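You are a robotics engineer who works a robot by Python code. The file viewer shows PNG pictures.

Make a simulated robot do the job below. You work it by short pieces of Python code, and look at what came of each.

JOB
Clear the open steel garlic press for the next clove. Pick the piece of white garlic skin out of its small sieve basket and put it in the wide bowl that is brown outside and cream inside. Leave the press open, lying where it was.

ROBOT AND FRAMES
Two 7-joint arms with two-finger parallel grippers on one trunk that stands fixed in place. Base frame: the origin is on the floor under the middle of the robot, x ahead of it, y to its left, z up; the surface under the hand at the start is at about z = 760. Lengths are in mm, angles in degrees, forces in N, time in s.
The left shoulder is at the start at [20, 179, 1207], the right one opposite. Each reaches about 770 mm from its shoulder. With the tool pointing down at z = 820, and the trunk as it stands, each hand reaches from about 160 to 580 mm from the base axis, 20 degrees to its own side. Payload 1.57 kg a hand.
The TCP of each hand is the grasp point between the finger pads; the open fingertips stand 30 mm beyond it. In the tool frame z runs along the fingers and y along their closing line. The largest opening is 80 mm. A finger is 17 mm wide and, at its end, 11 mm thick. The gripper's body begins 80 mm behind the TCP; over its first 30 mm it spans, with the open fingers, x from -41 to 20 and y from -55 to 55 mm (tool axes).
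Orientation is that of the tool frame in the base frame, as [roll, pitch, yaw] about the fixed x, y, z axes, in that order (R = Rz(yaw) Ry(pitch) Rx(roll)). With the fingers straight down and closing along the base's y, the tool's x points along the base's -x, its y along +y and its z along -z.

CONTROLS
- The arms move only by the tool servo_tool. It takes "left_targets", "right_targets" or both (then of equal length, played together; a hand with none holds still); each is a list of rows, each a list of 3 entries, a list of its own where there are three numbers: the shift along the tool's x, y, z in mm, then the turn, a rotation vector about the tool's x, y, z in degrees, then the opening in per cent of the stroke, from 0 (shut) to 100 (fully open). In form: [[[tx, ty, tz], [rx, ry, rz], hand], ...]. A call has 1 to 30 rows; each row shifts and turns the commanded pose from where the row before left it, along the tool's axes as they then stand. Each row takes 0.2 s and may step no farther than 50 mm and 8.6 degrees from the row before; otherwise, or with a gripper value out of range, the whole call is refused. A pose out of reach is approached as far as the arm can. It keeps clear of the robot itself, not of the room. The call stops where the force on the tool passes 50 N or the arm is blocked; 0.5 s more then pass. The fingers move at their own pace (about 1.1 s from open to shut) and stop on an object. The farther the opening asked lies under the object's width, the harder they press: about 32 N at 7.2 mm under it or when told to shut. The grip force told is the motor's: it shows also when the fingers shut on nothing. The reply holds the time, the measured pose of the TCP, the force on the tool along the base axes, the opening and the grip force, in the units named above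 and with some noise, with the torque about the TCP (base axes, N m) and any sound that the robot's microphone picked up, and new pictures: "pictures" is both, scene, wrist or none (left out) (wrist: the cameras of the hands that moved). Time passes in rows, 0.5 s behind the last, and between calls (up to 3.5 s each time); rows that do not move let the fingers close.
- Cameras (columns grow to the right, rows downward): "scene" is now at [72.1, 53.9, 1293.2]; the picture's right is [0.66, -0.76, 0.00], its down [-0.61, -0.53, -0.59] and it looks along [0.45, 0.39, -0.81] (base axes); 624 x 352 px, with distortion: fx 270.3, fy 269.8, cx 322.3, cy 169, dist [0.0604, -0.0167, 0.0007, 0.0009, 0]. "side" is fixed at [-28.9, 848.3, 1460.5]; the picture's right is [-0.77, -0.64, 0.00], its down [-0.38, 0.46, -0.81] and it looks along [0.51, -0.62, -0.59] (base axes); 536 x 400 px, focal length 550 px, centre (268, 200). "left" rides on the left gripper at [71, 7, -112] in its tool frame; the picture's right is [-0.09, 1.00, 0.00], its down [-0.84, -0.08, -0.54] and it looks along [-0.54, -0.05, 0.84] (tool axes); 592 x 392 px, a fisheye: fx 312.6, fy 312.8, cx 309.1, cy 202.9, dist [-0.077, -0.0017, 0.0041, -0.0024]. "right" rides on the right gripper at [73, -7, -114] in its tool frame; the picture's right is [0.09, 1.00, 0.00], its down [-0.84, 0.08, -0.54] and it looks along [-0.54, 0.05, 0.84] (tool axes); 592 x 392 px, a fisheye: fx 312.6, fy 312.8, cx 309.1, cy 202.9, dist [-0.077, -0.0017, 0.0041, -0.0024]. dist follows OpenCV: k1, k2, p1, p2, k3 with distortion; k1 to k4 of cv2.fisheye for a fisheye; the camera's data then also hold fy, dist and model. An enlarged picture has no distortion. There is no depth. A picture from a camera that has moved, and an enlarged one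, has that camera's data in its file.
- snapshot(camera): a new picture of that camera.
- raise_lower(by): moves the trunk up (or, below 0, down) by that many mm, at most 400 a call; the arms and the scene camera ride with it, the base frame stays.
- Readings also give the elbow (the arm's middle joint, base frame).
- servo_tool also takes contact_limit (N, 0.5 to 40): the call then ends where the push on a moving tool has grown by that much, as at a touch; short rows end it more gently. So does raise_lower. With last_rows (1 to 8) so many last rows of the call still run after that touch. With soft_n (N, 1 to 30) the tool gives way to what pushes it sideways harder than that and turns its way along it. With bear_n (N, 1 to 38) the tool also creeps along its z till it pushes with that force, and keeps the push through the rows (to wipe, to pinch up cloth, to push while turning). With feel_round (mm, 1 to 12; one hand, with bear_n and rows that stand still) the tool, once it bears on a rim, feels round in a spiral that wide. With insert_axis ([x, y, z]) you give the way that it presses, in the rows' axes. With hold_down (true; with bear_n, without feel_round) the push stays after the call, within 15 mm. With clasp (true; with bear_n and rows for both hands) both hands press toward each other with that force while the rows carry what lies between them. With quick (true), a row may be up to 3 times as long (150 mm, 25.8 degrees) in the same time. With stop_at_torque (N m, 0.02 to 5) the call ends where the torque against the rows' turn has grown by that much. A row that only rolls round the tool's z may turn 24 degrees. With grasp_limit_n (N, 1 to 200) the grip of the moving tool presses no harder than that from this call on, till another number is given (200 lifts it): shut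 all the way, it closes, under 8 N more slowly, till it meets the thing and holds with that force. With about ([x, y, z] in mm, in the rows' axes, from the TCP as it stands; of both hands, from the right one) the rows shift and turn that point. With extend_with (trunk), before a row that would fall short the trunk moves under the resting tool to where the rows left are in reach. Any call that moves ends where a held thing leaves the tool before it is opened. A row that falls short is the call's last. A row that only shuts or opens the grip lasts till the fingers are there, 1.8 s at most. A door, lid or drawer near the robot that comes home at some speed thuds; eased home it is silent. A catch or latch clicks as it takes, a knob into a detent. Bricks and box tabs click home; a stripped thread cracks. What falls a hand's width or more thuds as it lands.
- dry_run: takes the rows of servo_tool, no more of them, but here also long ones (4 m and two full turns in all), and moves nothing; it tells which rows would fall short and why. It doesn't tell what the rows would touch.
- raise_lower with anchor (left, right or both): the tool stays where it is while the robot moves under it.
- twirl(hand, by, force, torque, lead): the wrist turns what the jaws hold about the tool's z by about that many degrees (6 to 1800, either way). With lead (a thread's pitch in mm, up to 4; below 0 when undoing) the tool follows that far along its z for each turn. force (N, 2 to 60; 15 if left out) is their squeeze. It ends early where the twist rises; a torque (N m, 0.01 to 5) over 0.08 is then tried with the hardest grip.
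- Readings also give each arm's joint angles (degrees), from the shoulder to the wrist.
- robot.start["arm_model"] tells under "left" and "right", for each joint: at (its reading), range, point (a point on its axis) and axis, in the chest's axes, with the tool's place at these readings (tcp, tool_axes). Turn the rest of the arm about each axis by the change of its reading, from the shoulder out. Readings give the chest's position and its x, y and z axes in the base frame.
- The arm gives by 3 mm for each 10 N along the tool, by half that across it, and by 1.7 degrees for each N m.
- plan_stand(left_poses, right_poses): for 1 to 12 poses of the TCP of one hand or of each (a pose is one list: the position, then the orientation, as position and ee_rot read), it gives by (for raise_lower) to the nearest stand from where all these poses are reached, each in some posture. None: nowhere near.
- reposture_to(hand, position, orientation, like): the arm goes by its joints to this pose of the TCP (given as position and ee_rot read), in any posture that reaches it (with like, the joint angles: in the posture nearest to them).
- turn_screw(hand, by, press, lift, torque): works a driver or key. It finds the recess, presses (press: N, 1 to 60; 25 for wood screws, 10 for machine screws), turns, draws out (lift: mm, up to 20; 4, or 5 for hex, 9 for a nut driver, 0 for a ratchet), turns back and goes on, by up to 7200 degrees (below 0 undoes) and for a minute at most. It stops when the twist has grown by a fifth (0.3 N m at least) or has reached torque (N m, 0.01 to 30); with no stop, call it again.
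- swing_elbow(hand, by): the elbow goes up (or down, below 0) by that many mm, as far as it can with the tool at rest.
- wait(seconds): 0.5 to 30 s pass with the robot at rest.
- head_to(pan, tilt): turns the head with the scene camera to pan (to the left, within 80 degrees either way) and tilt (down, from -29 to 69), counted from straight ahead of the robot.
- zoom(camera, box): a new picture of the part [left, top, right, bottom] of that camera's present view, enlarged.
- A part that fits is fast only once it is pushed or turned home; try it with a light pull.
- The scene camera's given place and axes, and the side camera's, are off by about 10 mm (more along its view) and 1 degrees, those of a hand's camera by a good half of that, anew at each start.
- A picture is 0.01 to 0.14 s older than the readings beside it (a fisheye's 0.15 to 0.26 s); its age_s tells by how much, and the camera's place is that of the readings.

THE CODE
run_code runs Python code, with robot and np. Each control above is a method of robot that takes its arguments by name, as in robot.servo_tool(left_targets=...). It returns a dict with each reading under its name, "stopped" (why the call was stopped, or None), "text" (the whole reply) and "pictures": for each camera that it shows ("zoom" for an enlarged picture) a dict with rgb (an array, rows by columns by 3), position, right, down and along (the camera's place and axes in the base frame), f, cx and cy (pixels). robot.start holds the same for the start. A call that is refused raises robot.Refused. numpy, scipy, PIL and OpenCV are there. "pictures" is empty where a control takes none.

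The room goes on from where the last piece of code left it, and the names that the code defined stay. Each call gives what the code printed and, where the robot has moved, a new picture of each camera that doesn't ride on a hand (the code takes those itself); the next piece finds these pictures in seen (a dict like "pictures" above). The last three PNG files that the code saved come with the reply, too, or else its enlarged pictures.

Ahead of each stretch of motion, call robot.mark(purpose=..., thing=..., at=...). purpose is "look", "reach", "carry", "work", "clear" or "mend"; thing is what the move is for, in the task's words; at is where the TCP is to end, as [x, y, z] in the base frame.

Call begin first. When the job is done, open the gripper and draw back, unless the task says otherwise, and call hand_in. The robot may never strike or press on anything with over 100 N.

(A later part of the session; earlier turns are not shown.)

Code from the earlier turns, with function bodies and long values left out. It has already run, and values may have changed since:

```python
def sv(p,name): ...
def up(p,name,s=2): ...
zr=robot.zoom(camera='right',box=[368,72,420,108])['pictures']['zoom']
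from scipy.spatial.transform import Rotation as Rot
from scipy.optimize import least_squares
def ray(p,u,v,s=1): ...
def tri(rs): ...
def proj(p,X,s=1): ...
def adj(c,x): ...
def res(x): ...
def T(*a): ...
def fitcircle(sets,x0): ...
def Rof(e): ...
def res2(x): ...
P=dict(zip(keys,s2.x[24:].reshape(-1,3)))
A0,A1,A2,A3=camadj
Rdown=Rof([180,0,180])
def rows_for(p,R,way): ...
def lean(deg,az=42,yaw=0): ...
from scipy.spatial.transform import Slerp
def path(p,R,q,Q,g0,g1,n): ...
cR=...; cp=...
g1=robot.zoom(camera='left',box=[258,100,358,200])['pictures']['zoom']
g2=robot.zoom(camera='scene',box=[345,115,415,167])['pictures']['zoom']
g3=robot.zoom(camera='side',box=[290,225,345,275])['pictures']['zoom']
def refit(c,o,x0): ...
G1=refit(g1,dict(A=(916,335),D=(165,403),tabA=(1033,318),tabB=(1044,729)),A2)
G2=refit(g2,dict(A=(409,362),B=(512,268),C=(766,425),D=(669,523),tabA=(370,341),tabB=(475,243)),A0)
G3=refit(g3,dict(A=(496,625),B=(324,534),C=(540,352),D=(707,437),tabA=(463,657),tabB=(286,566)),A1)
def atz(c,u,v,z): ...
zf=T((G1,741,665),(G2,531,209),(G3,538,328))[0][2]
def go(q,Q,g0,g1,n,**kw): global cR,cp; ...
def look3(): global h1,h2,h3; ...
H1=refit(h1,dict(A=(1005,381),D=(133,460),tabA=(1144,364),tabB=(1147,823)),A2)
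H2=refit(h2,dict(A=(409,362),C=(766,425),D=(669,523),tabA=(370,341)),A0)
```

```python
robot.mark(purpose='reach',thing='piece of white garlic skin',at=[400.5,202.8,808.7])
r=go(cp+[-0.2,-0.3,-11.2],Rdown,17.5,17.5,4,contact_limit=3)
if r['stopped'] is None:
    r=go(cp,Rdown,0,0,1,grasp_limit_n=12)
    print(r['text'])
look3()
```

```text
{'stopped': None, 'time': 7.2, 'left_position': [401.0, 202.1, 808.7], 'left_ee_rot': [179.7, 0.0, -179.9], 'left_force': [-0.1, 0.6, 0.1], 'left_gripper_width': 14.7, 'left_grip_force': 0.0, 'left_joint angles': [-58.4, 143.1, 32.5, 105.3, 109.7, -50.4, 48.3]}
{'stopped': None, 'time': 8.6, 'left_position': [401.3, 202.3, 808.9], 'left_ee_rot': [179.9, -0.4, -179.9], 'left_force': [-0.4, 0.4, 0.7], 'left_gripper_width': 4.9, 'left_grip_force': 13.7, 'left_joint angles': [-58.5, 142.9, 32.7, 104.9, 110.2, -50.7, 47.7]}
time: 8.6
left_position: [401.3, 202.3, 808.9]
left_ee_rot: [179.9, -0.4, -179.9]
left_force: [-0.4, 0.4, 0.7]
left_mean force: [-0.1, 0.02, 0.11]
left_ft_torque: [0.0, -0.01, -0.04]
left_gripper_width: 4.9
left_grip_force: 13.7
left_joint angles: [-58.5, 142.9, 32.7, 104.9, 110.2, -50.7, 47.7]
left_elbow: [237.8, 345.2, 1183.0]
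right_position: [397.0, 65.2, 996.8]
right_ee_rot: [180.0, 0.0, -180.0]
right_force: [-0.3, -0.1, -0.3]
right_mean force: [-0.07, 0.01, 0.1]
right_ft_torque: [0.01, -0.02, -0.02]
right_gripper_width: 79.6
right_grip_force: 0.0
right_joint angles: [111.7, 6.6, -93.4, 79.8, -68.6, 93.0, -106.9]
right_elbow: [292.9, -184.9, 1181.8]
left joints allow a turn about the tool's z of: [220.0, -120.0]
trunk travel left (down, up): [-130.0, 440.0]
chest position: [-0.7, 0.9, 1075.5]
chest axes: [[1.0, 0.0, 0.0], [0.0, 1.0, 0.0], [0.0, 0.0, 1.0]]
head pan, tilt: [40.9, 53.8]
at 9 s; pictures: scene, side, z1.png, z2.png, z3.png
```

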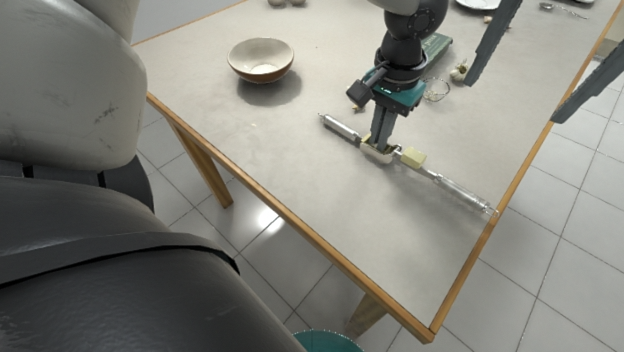

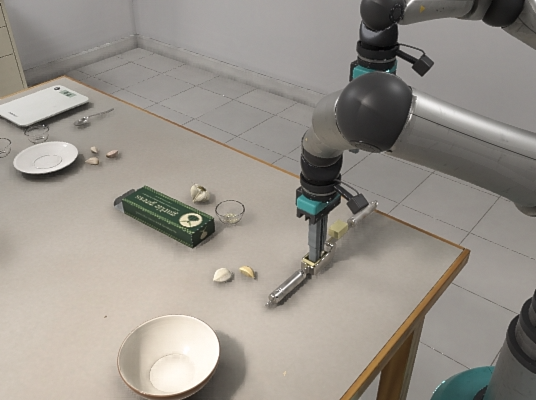

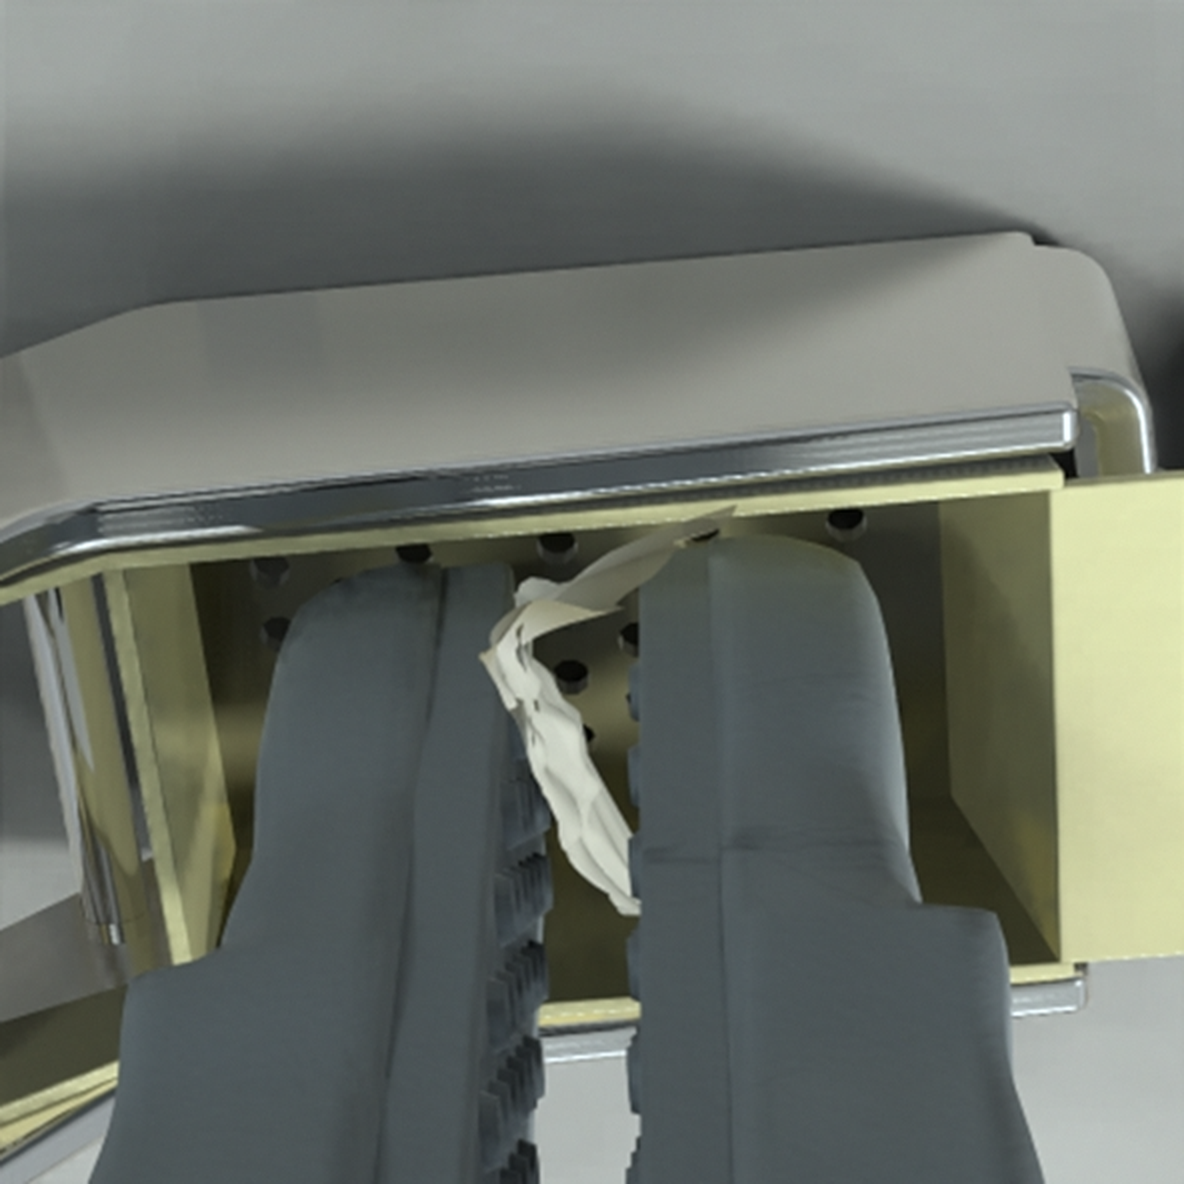

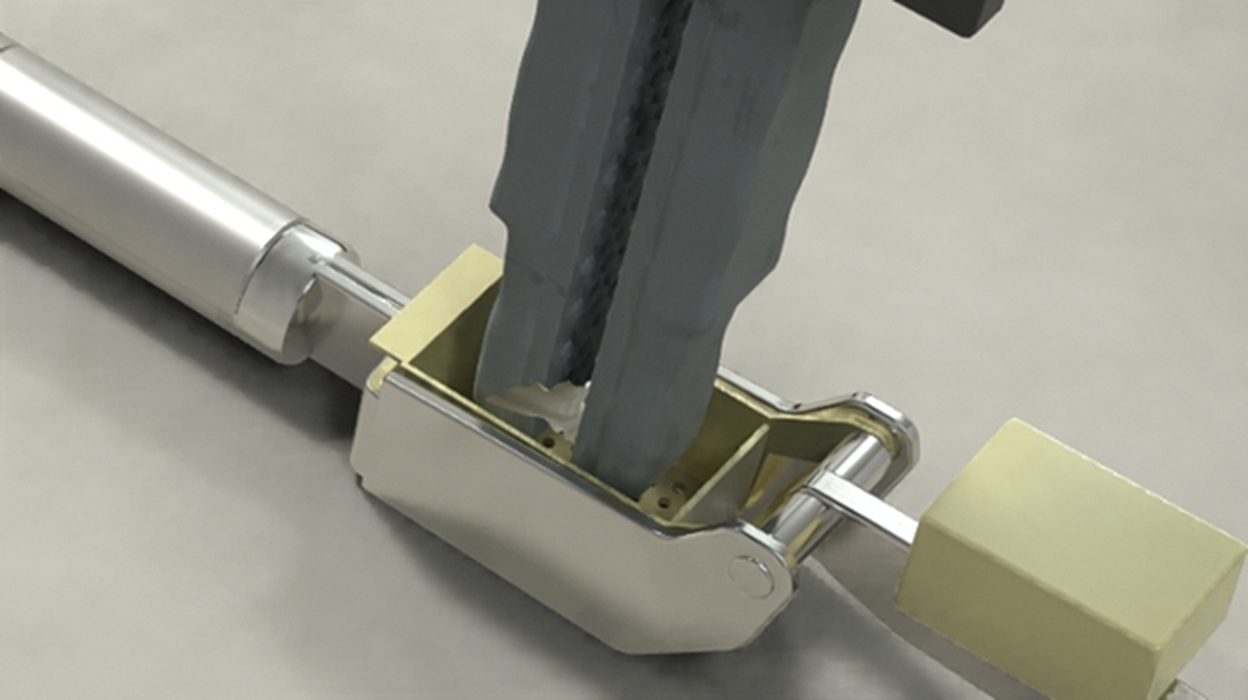

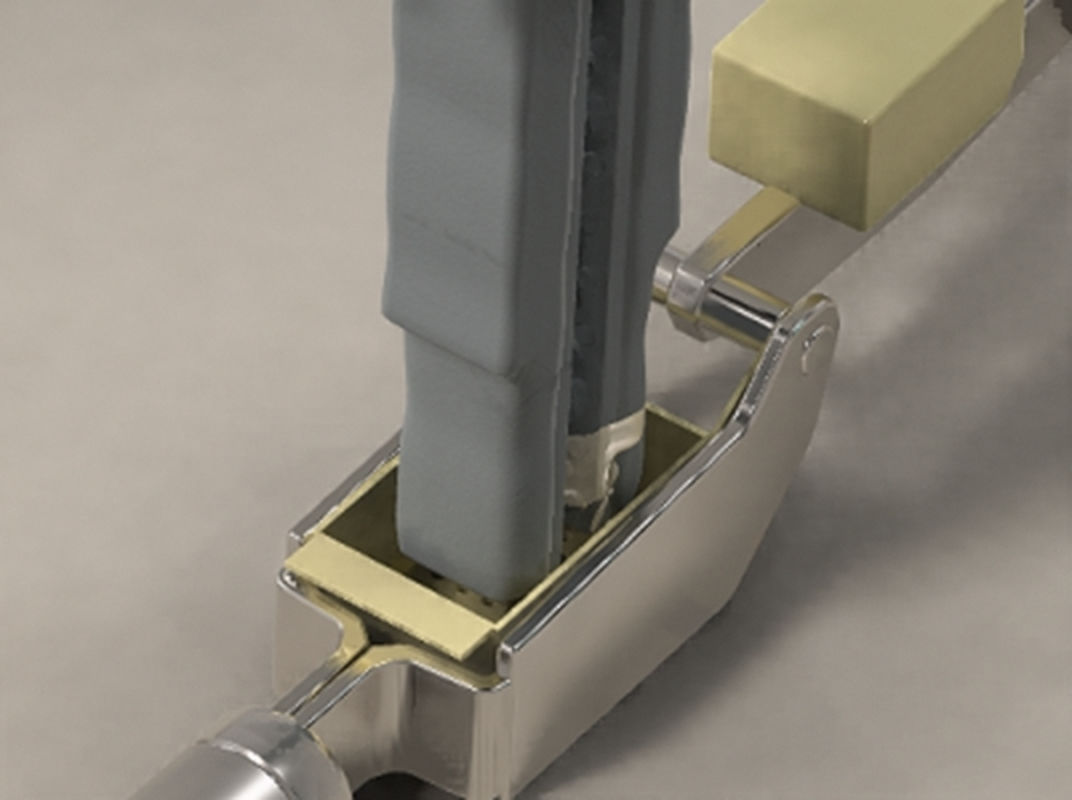

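```python
robot.mark(purpose='carry',thing='piece of white garlic skin',at=[401,202,855])
r=go(cp+[0,0,46],Rdown,0,0,7)
look3()
```

```text
{'stopped': None, 'time': 10.5, 'left_position': [400.2, 201.5, 853.4], 'left_ee_rot': [179.9, -0.4, -179.9], 'left_force': [0.0, 1.0, 0.0], 'left_gripper_width': 5.0, 'left_grip_force': 13.6, 'left_joint angles': [-52.3, 141.3, 34.4, 106.1, 114.2, -56.7, 45.6]}
at 10 s; pictures: scene, side, z1.png, z2.png, z3.png
```

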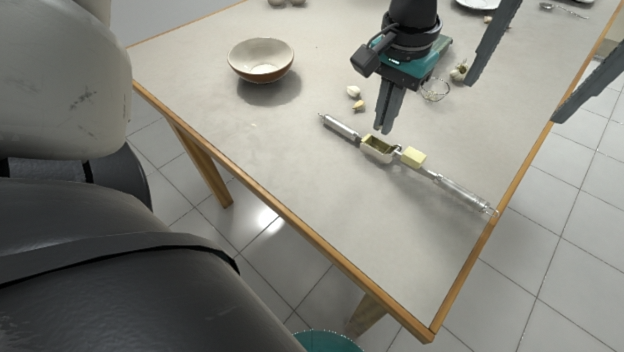

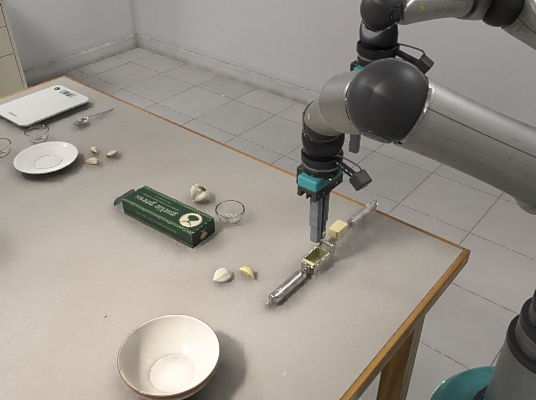

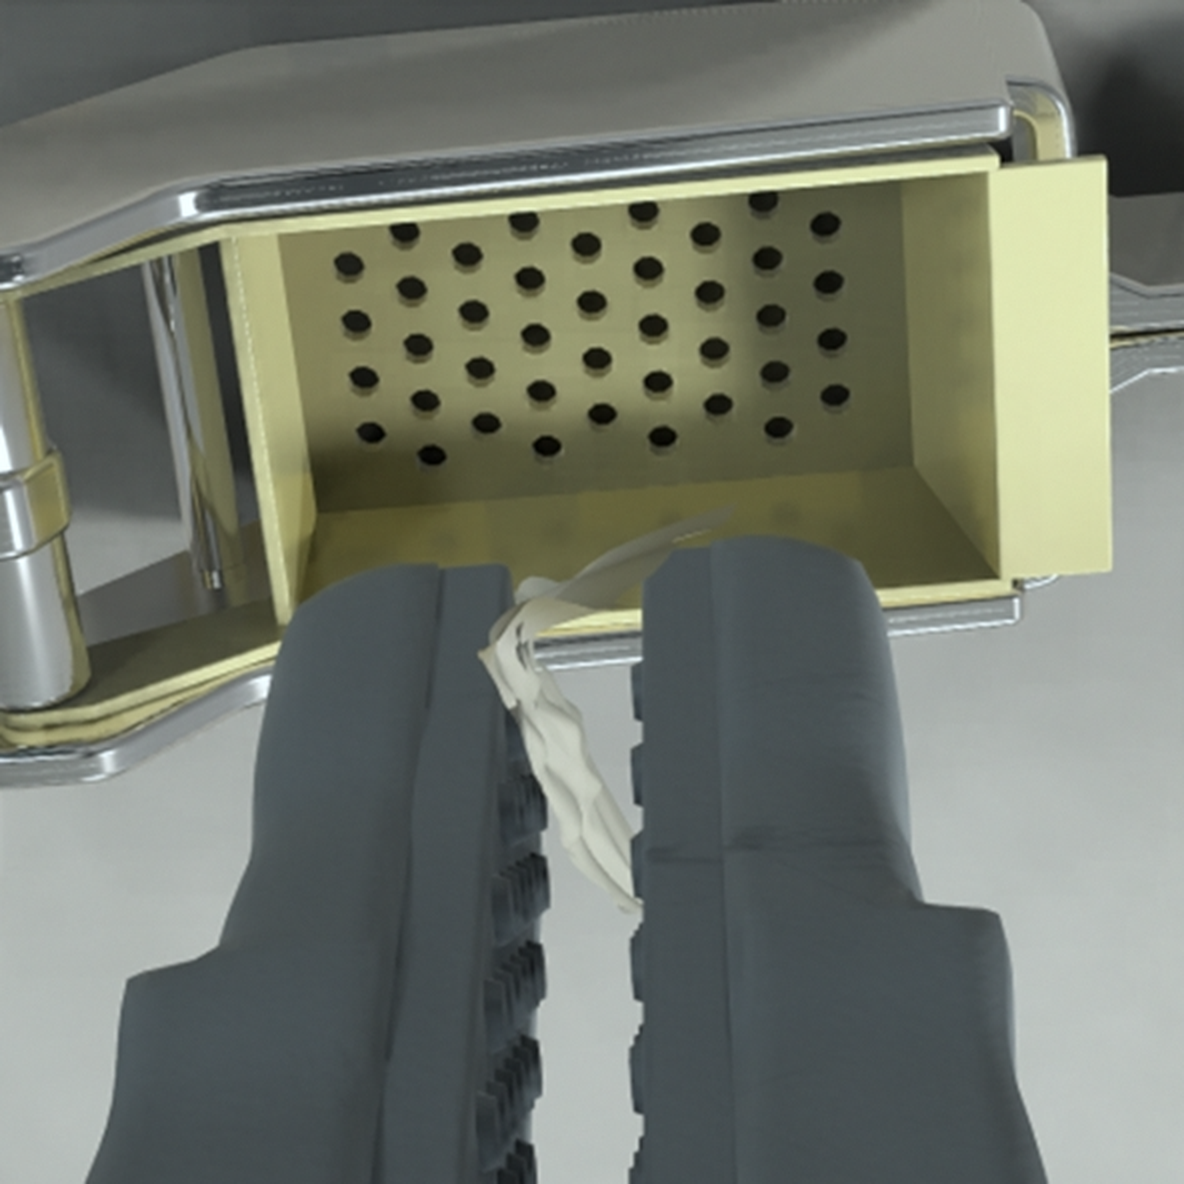

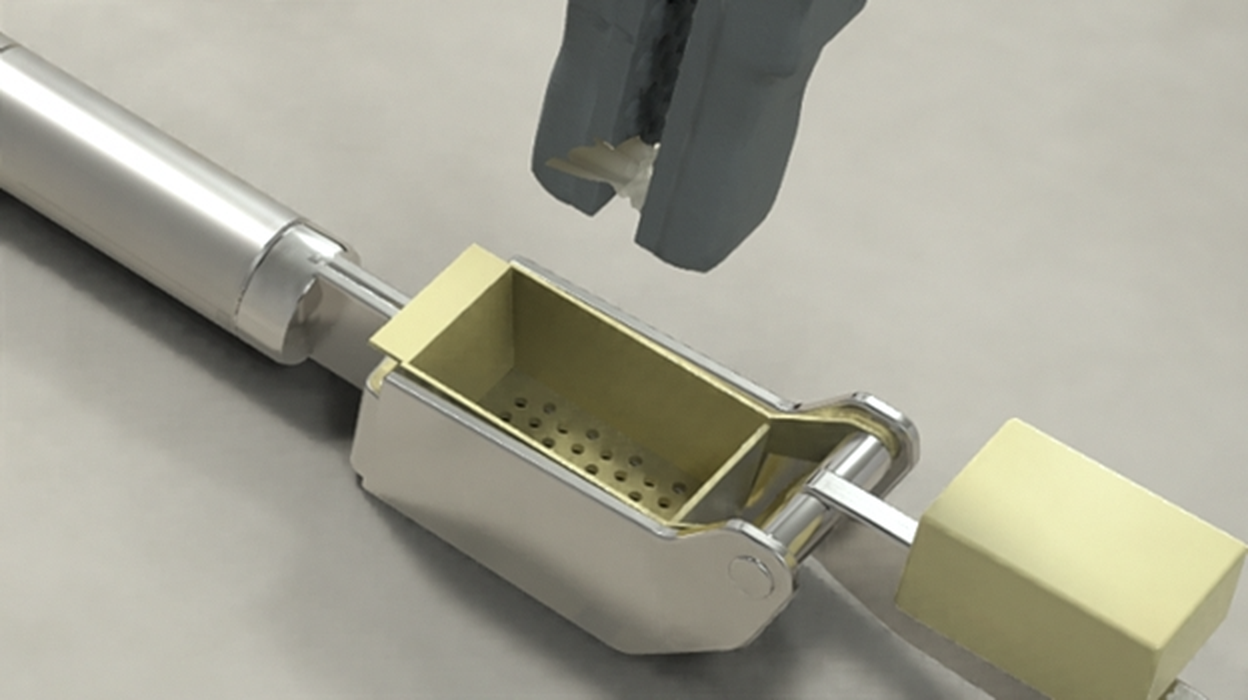

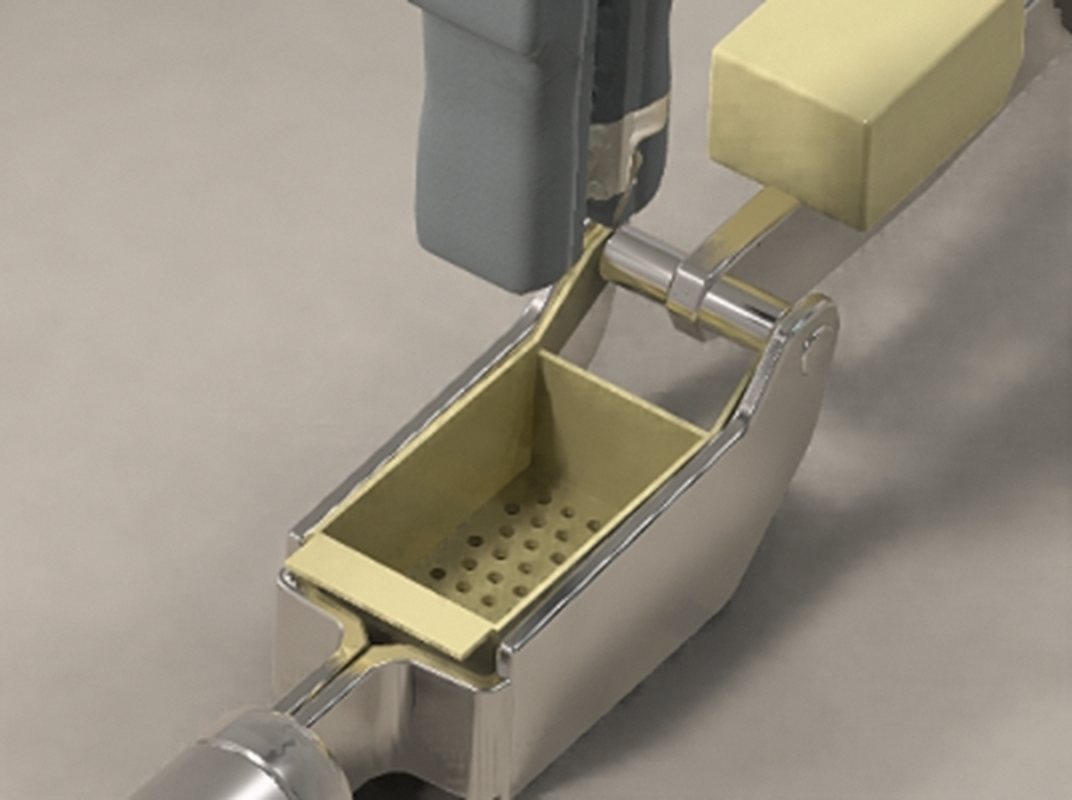

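```python
from scipy.interpolate import BPoly
Qb=lean(18,42,35)
tip=np.array([421,543,783.]);goal=tip-30*Qb[:,2]
ctrl=np.array([cp,cp+[0,60,40],[400,470,905],goal-95*Qb[:,2],goal])
B=BPoly(ctrl[:,None,:],[0,1]);tt=np.linspace(0,1,400);pts=B(tt)
sl_=np.r_[0,np.cumsum(np.linalg.norm(np.diff(pts,axis=0),axis=1))]
n=18;SL=Slerp([0,1],Rot.from_matrix([cR,Qb]));way=[]
for i in range(1,n+1):
    t=i/n;e=t*t*(3-2*t)
    way.append((B(np.interp(e*sl_[-1],sl_,tt)),SL(min(1,e/0.88)).as_matrix(),0))
for q,Q,g in way:
    tp=q+30*Q[:,2];print(tp.round(0),round(np.hypot(tp[0]-421,tp[1]-543.5)))
rows=rows_for(cp,cR,way)
d=robot.dry_run(left_targets=rows)['text'];print(d)
ok=all((q+30*Q[:,2])[2]>838 for q,Q,g in way if 55<np.hypot(*((q+30*Q[:,2])[:2]-[421,543.5]))<110)
if 'every row' in d and ok:
    robot.mark(purpose='carry',thing='piece of white garlic skin',at=[float(v) for v in goal])
    r=robot.servo_tool(left_targets=rows,pictures='wrist');print(r['text']);cp,cR=way[-1][:2]
    up(r['pictures']['left'],'w.png')
    k2=robot.zoom(camera='scene',box=[220,25,305,90])['pictures']['zoom']
    k3=robot.zoom(camera='side',box=[105,305,235,400])['pictures']['zoom']
    up(k2,'z2.png');up(k3,'z3.png')
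```

```text
[401. 205. 827.] 340
[401. 213. 831.] 331
[402. 227. 837.] 317
[402. 247. 843.] 297
[402. 270. 849.] 274
[403. 297. 854.] 247
[403. 327. 858.] 217
[404. 358. 861.] 186
[404. 390. 863.] 154
[404. 423. 863.] 122
[405. 454. 861.] 91
[406. 484. 855.] 62
[408. 508. 843.] 37
[411. 526. 827.] 20
[415. 535. 809.] 10
[418. 540. 795.] 5
[420. 542. 786.] 1
[421. 543. 783.] 0
every row is in reach
time: 14.5
left_position: [413.5, 537.5, 811.9]
left_ee_rot: [177.7, 17.6, -145.4]
left_force: [-0.1, -0.5, -0.3]
left_ft_torque: [-0.01, -0.01, -0.02]
left_gripper_width: 5.0
left_grip_force: 13.2
left_joint angles: [-49.8, 112.7, 16.8, 77.7, 100.4, -46.9, 37.6]
left_elbow: [134.3, 444.5, 1132.1]
right_position: [396.9, 65.1, 996.9]
right_ee_rot: [180.0, 0.0, -180.0]
right_force: [-0.4, 0.1, 0.4]
right_ft_torque: [0.0, 0.0, 0.0]
right_gripper_width: 79.6
right_grip_force: 0.2
right_joint angles: [111.7, 6.6, -93.4, 79.8, -68.6, 93.0, -106.9]
right_elbow: [292.9, -184.9, 1181.8]
left joints allow a turn about the tool's z of: [210.0, -160.0]
trunk travel left (down, up): [-130.0, 440.0]
chest position: [-0.8, 0.9, 1075.5]
chest axes: [[1.0, 0.0, 0.0001], [0.0, 1.0, 0.0], [-0.0001, 0.0, 1.0]]
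head pan, tilt: [40.9, 53.8]
at 14 s; pictures: scene, side, w.png, z2.png, z3.png
```

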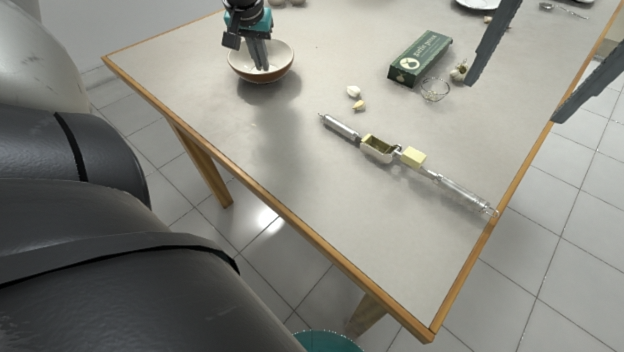

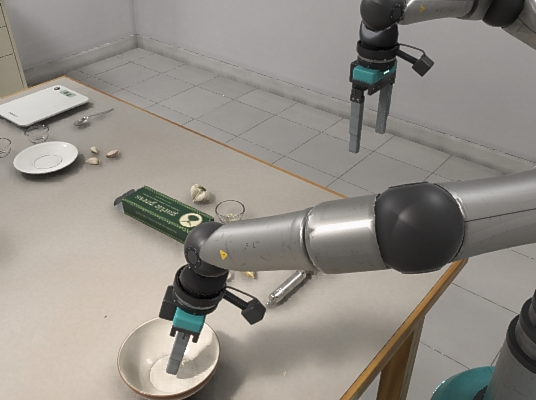

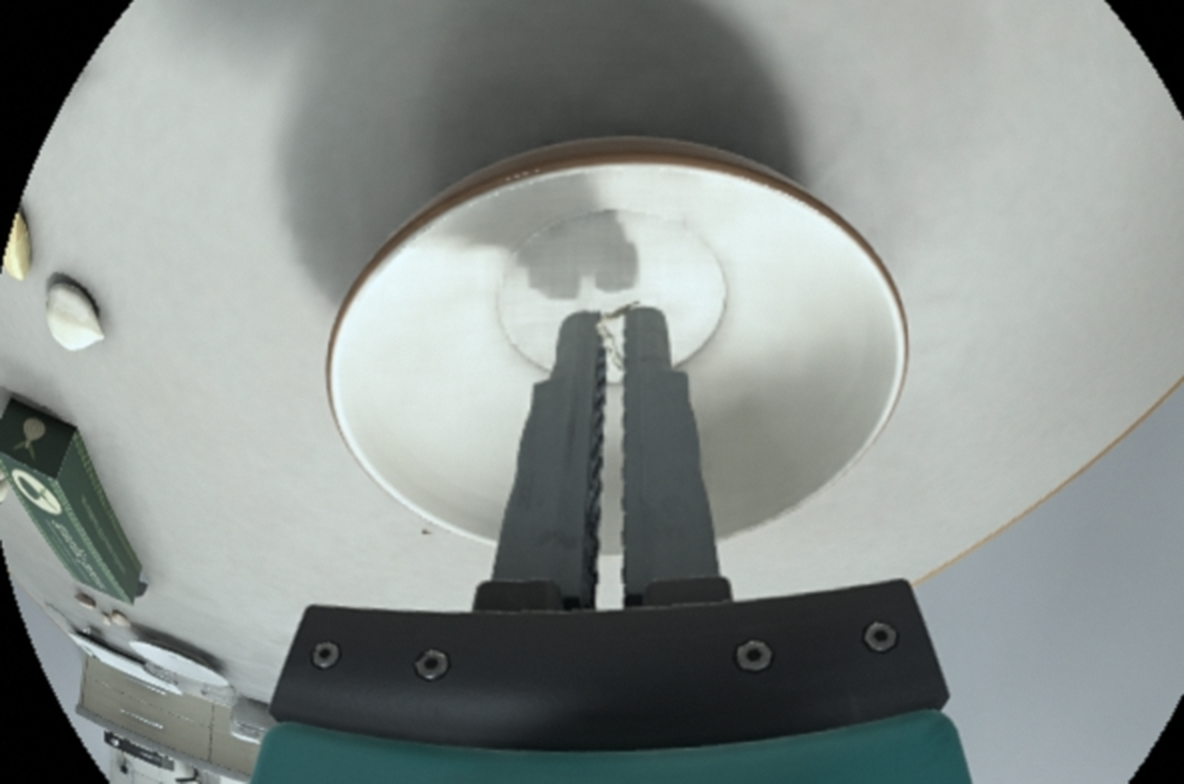

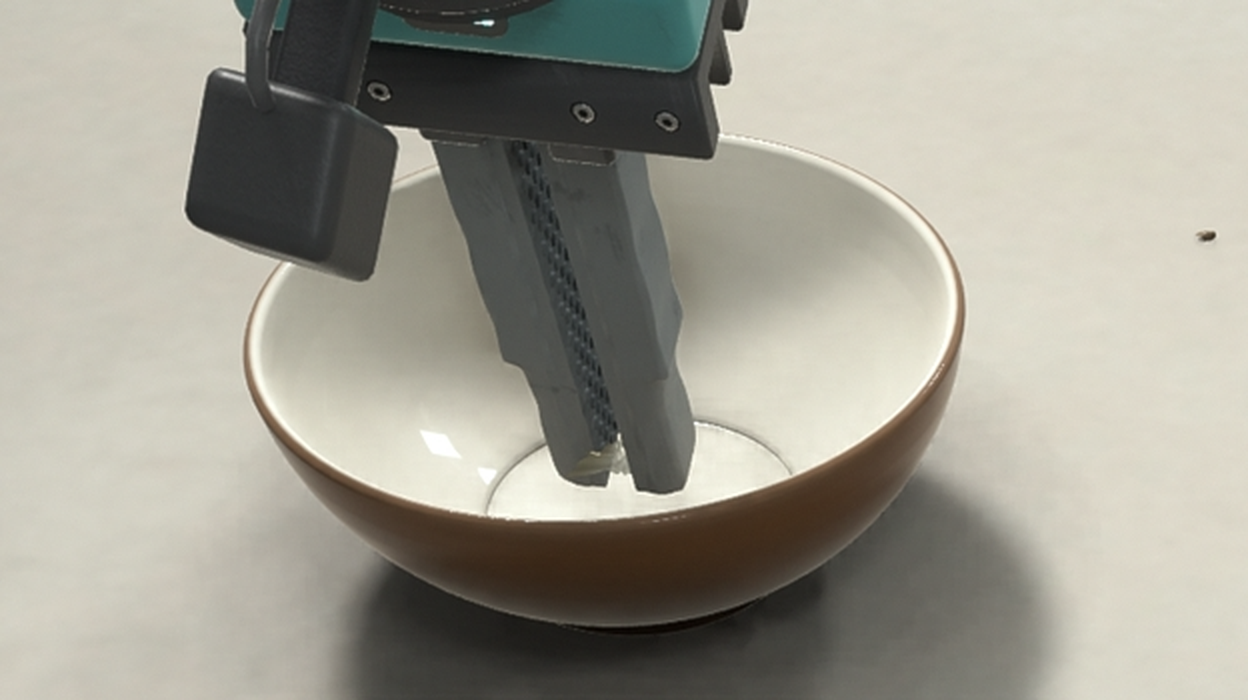

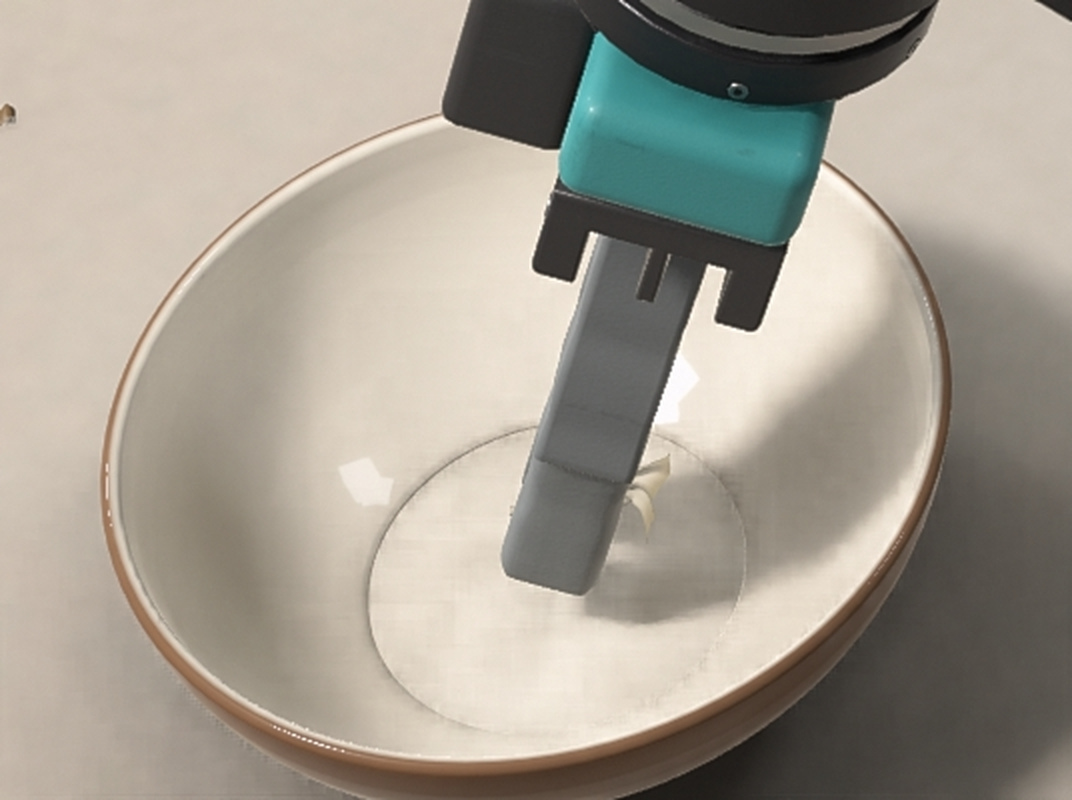

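```python
robot.mark(purpose='carry',thing='piece of white garlic skin',at=[float(v) for v in cp+[0,0,-5]])
r=go(cp+[0,0,-5],cR,0,0,2,contact_limit=3)
robot.mark(purpose='clear',thing='piece of white garlic skin',at=[float(v) for v in cp])
r=go(cp,cR,45,45,1)
k1=robot.zoom(camera='left',box=[240,90,380,220])['pictures']['zoom']
k3=robot.zoom(camera='side',box=[105,305,235,400])['pictures']['zoom']
up(k1,'z2.png');up(k3,'z3.png')
```

```text
{'stopped': None, 'time': 15.3, 'left_position': [413.3, 537.3, 806.1], 'left_ee_rot': [177.7, 17.6, -145.4], 'left_force': [-0.1, -0.1, -0.4], 'left_gripper_width': 5.0, 'left_grip_force': 13.4, 'left_joint angles': [-51.4, 113.2, 17.3, 77.1, 100.8, -46.0, 37.6]}
{'stopped': None, 'time': 16.0, 'left_position': [413.3, 537.4, 805.0], 'left_ee_rot': [177.7, 17.6, -145.4], 'left_force': [0.3, -0.3, -0.4], 'left_gripper_width': 36.1, 'left_grip_force': 0.2, 'left_joint angles': [-51.2, 113.0, 17.2, 77.1, 100.8, -46.0, 37.4]}
at 16 s; pictures: scene, side, z2.png, z3.png
```

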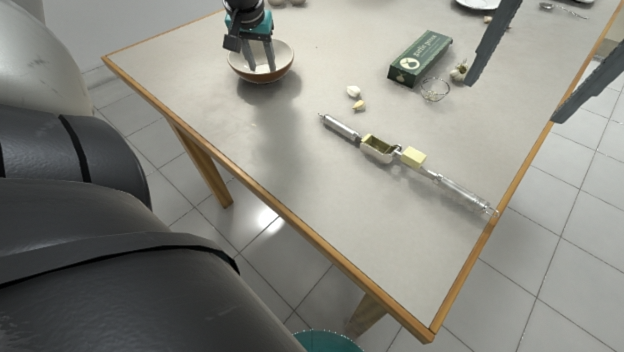

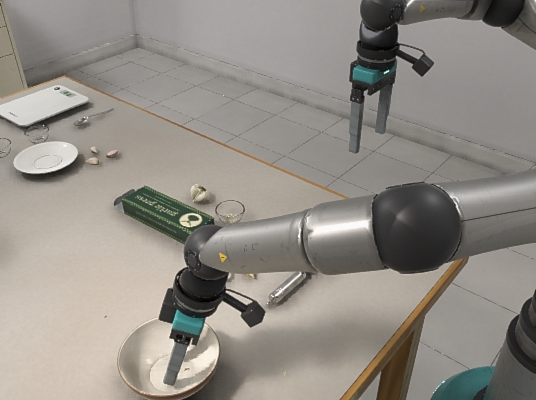

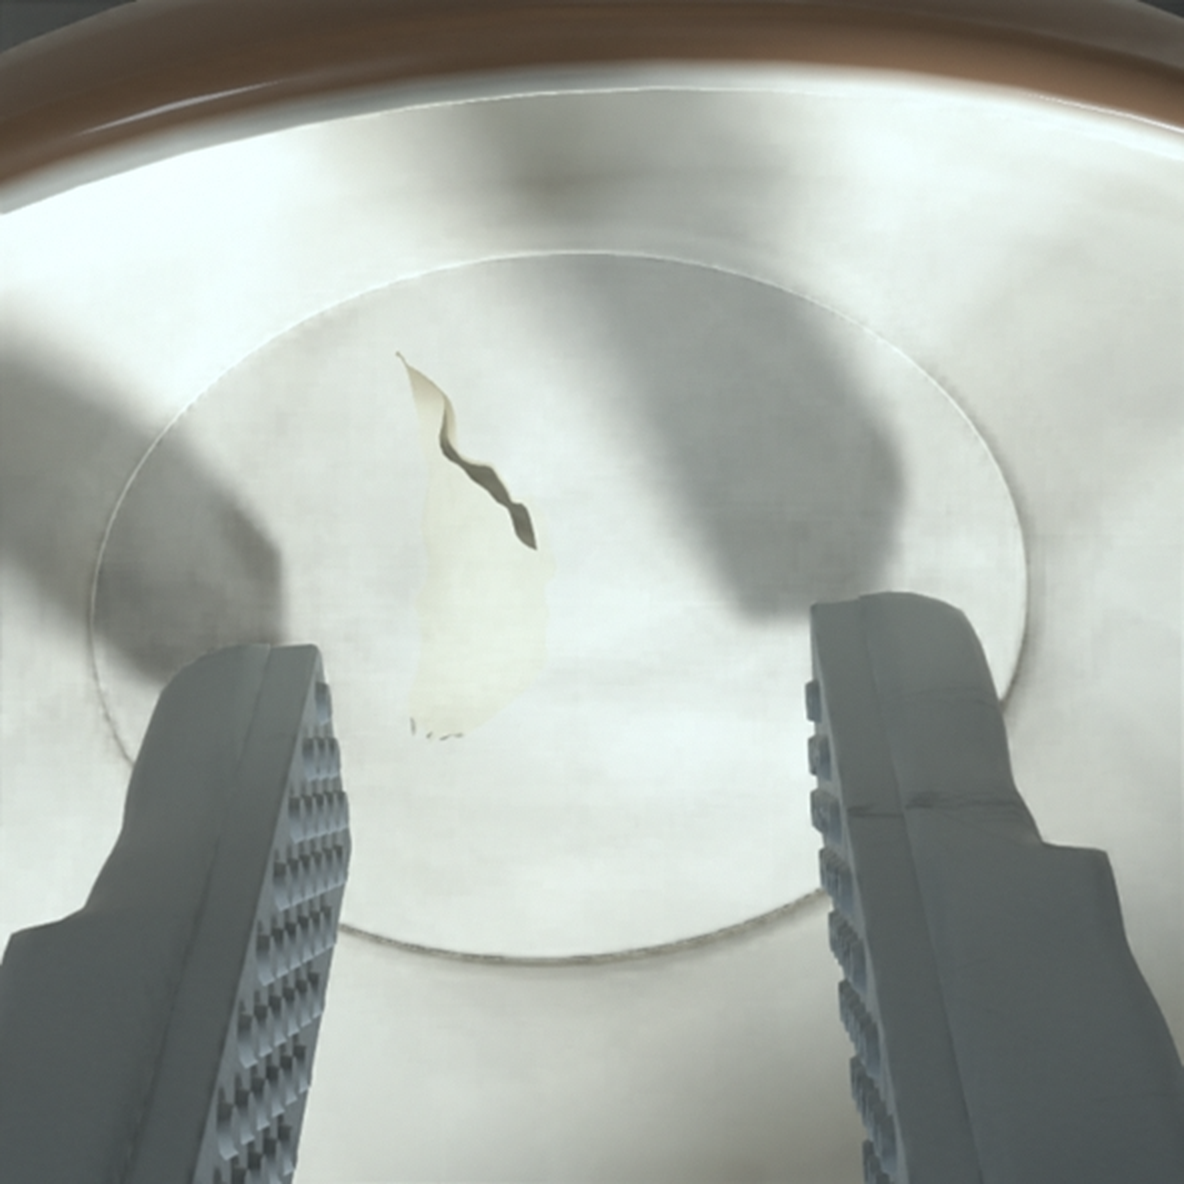

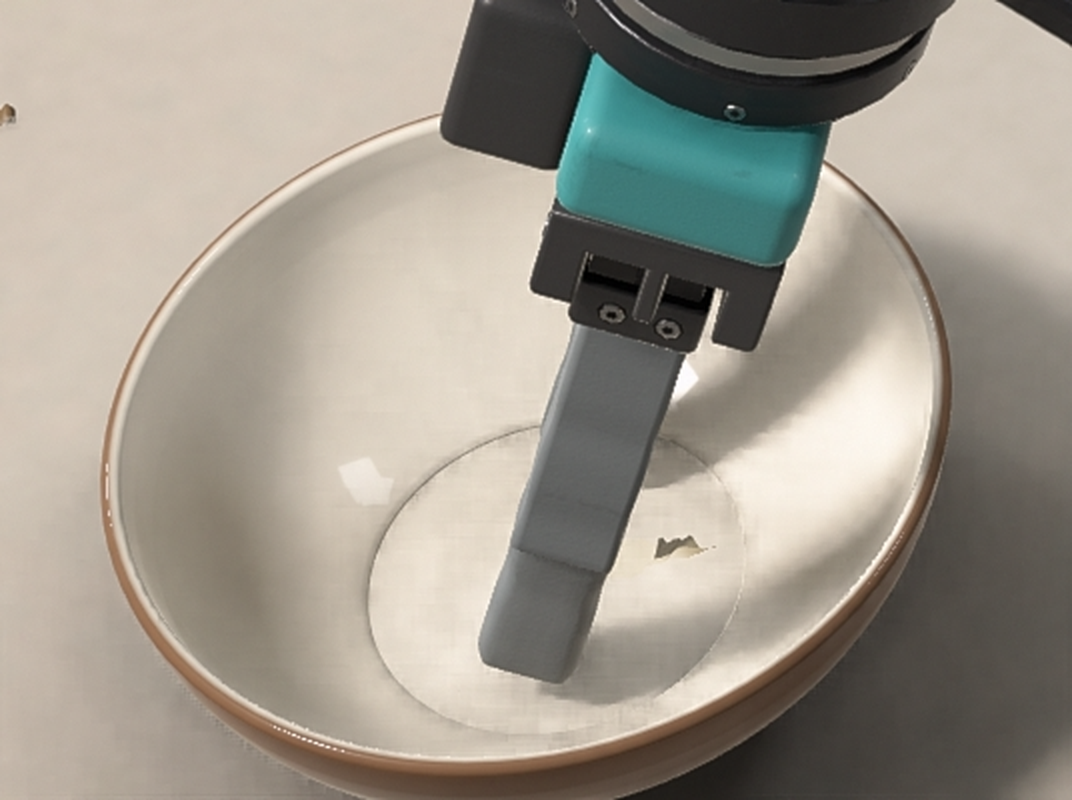

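```python
q=cp-150*cR[:,2]
way=path(cp,cR,q,cR,45,45,8)
way=[(a,b,45 if a[2]<850 else 100) for a,b,g in way]
rows=rows_for(cp,cR,way)
d=robot.dry_run(left_targets=rows)['text'];print(d)
if 'every row' in d:
    robot.mark(purpose='clear',thing='wide bowl',at=[float(v) for v in q])
    r=robot.servo_tool(left_targets=rows);cp=q;print(r['text'])
    k3=robot.zoom(camera='side',box=[105,305,235,400])['pictures']['zoom']
    ll=robot.snapshot(camera='left')['pictures']['left'];u,v=proj(ll,[421,543,765])
    k1=robot.zoom(camera='left',box=[int(u-50),int(v-50),int(u+50),int(v+50)])['pictures']['zoom']
    h2=robot.zoom(camera='scene',box=[345,115,415,167])['pictures']['zoom']
    sv(k1,'z1.png');sv(k3,'z2.png');up(h2,'z3.png')
```

```text
every row is in reach
time: 18.1
left_position: [379.0, 508.3, 947.1]
left_ee_rot: [177.7, 17.6, -145.4]
left_force: [-0.1, 0.5, -1.3]
left_ft_torque: [0.03, 0.0, 0.02]
left_gripper_width: 79.2
left_grip_force: 0.2
left_joint angles: [-9.0, 106.9, 6.0, 92.4, 93.3, -73.9, 41.2]
left_elbow: [60.9, 458.3, 1156.4]
right_position: [397.0, 65.2, 996.8]
right_ee_rot: [180.0, 0.0, -180.0]
right_force: [-0.3, 0.4, -0.3]
right_ft_torque: [0.03, 0.0, 0.02]
right_gripper_width: 79.6
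right_grip_force: 0.0
right_joint angles: [111.7, 6.6, -93.4, 79.8, -68.6, 93.0, -106.9]
right_elbow: [292.9, -184.9, 1181.8]
left joints allow a turn about the tool's z of: [210.0, -130.0]
trunk travel left (down, up): [-130.0, 440.0]
chest position: [-0.7, 0.9, 1075.5]
chest axes: [[1.0, 0.0, 0.0], [0.0, 1.0, 0.0], [0.0, 0.0, 1.0]]
head pan, tilt: [40.9, 53.8]
at 18 s; pictures: scene, side, z1.png, z2.png, z3.png
```

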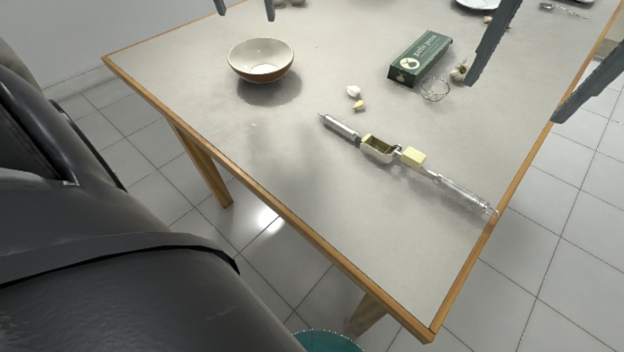

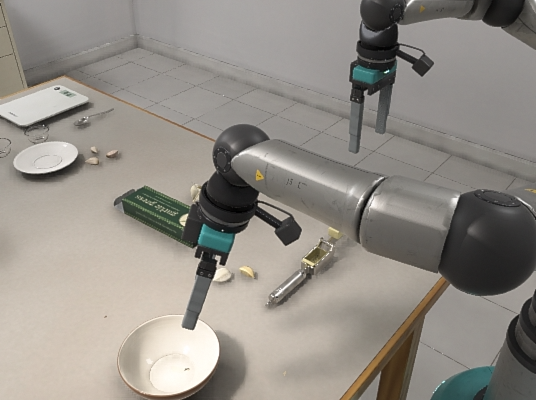

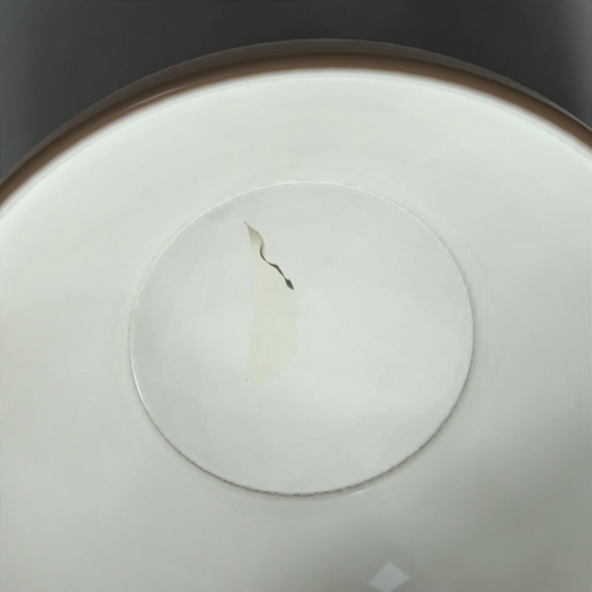

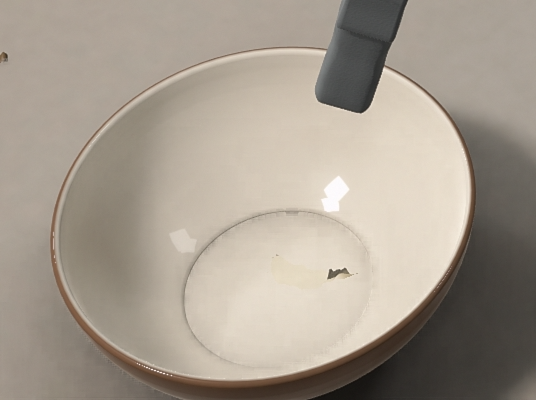

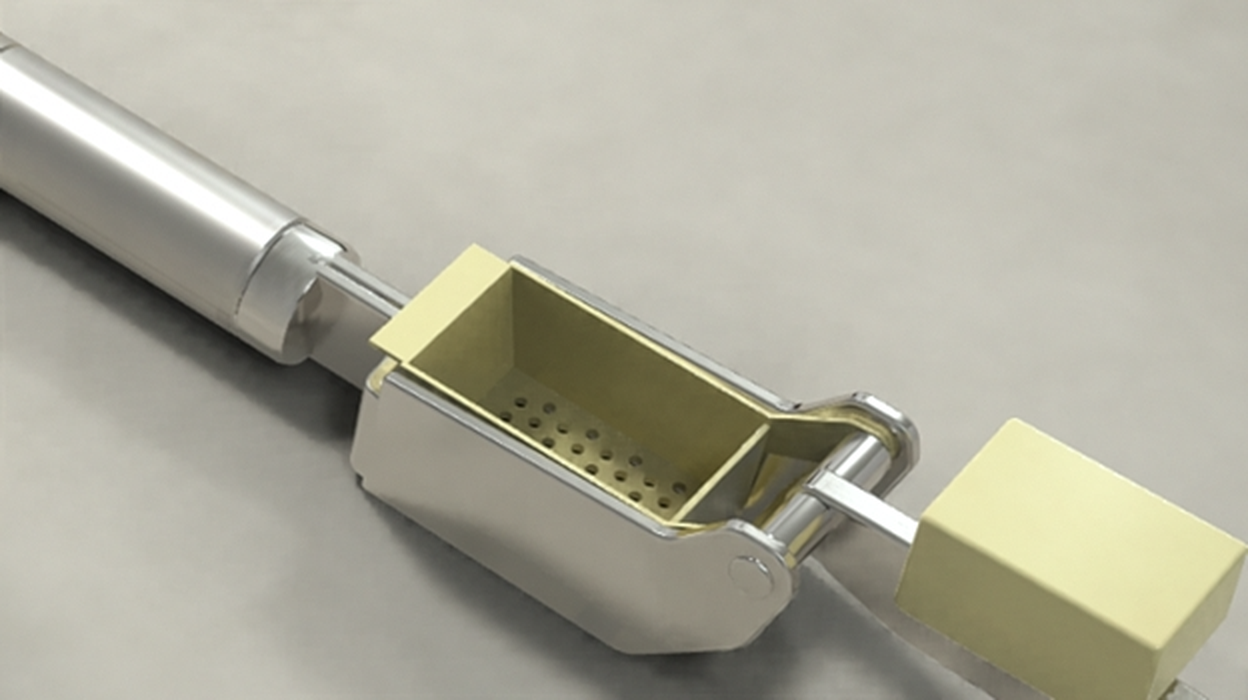

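Request:
hand_in()

```text
Handed in.
```

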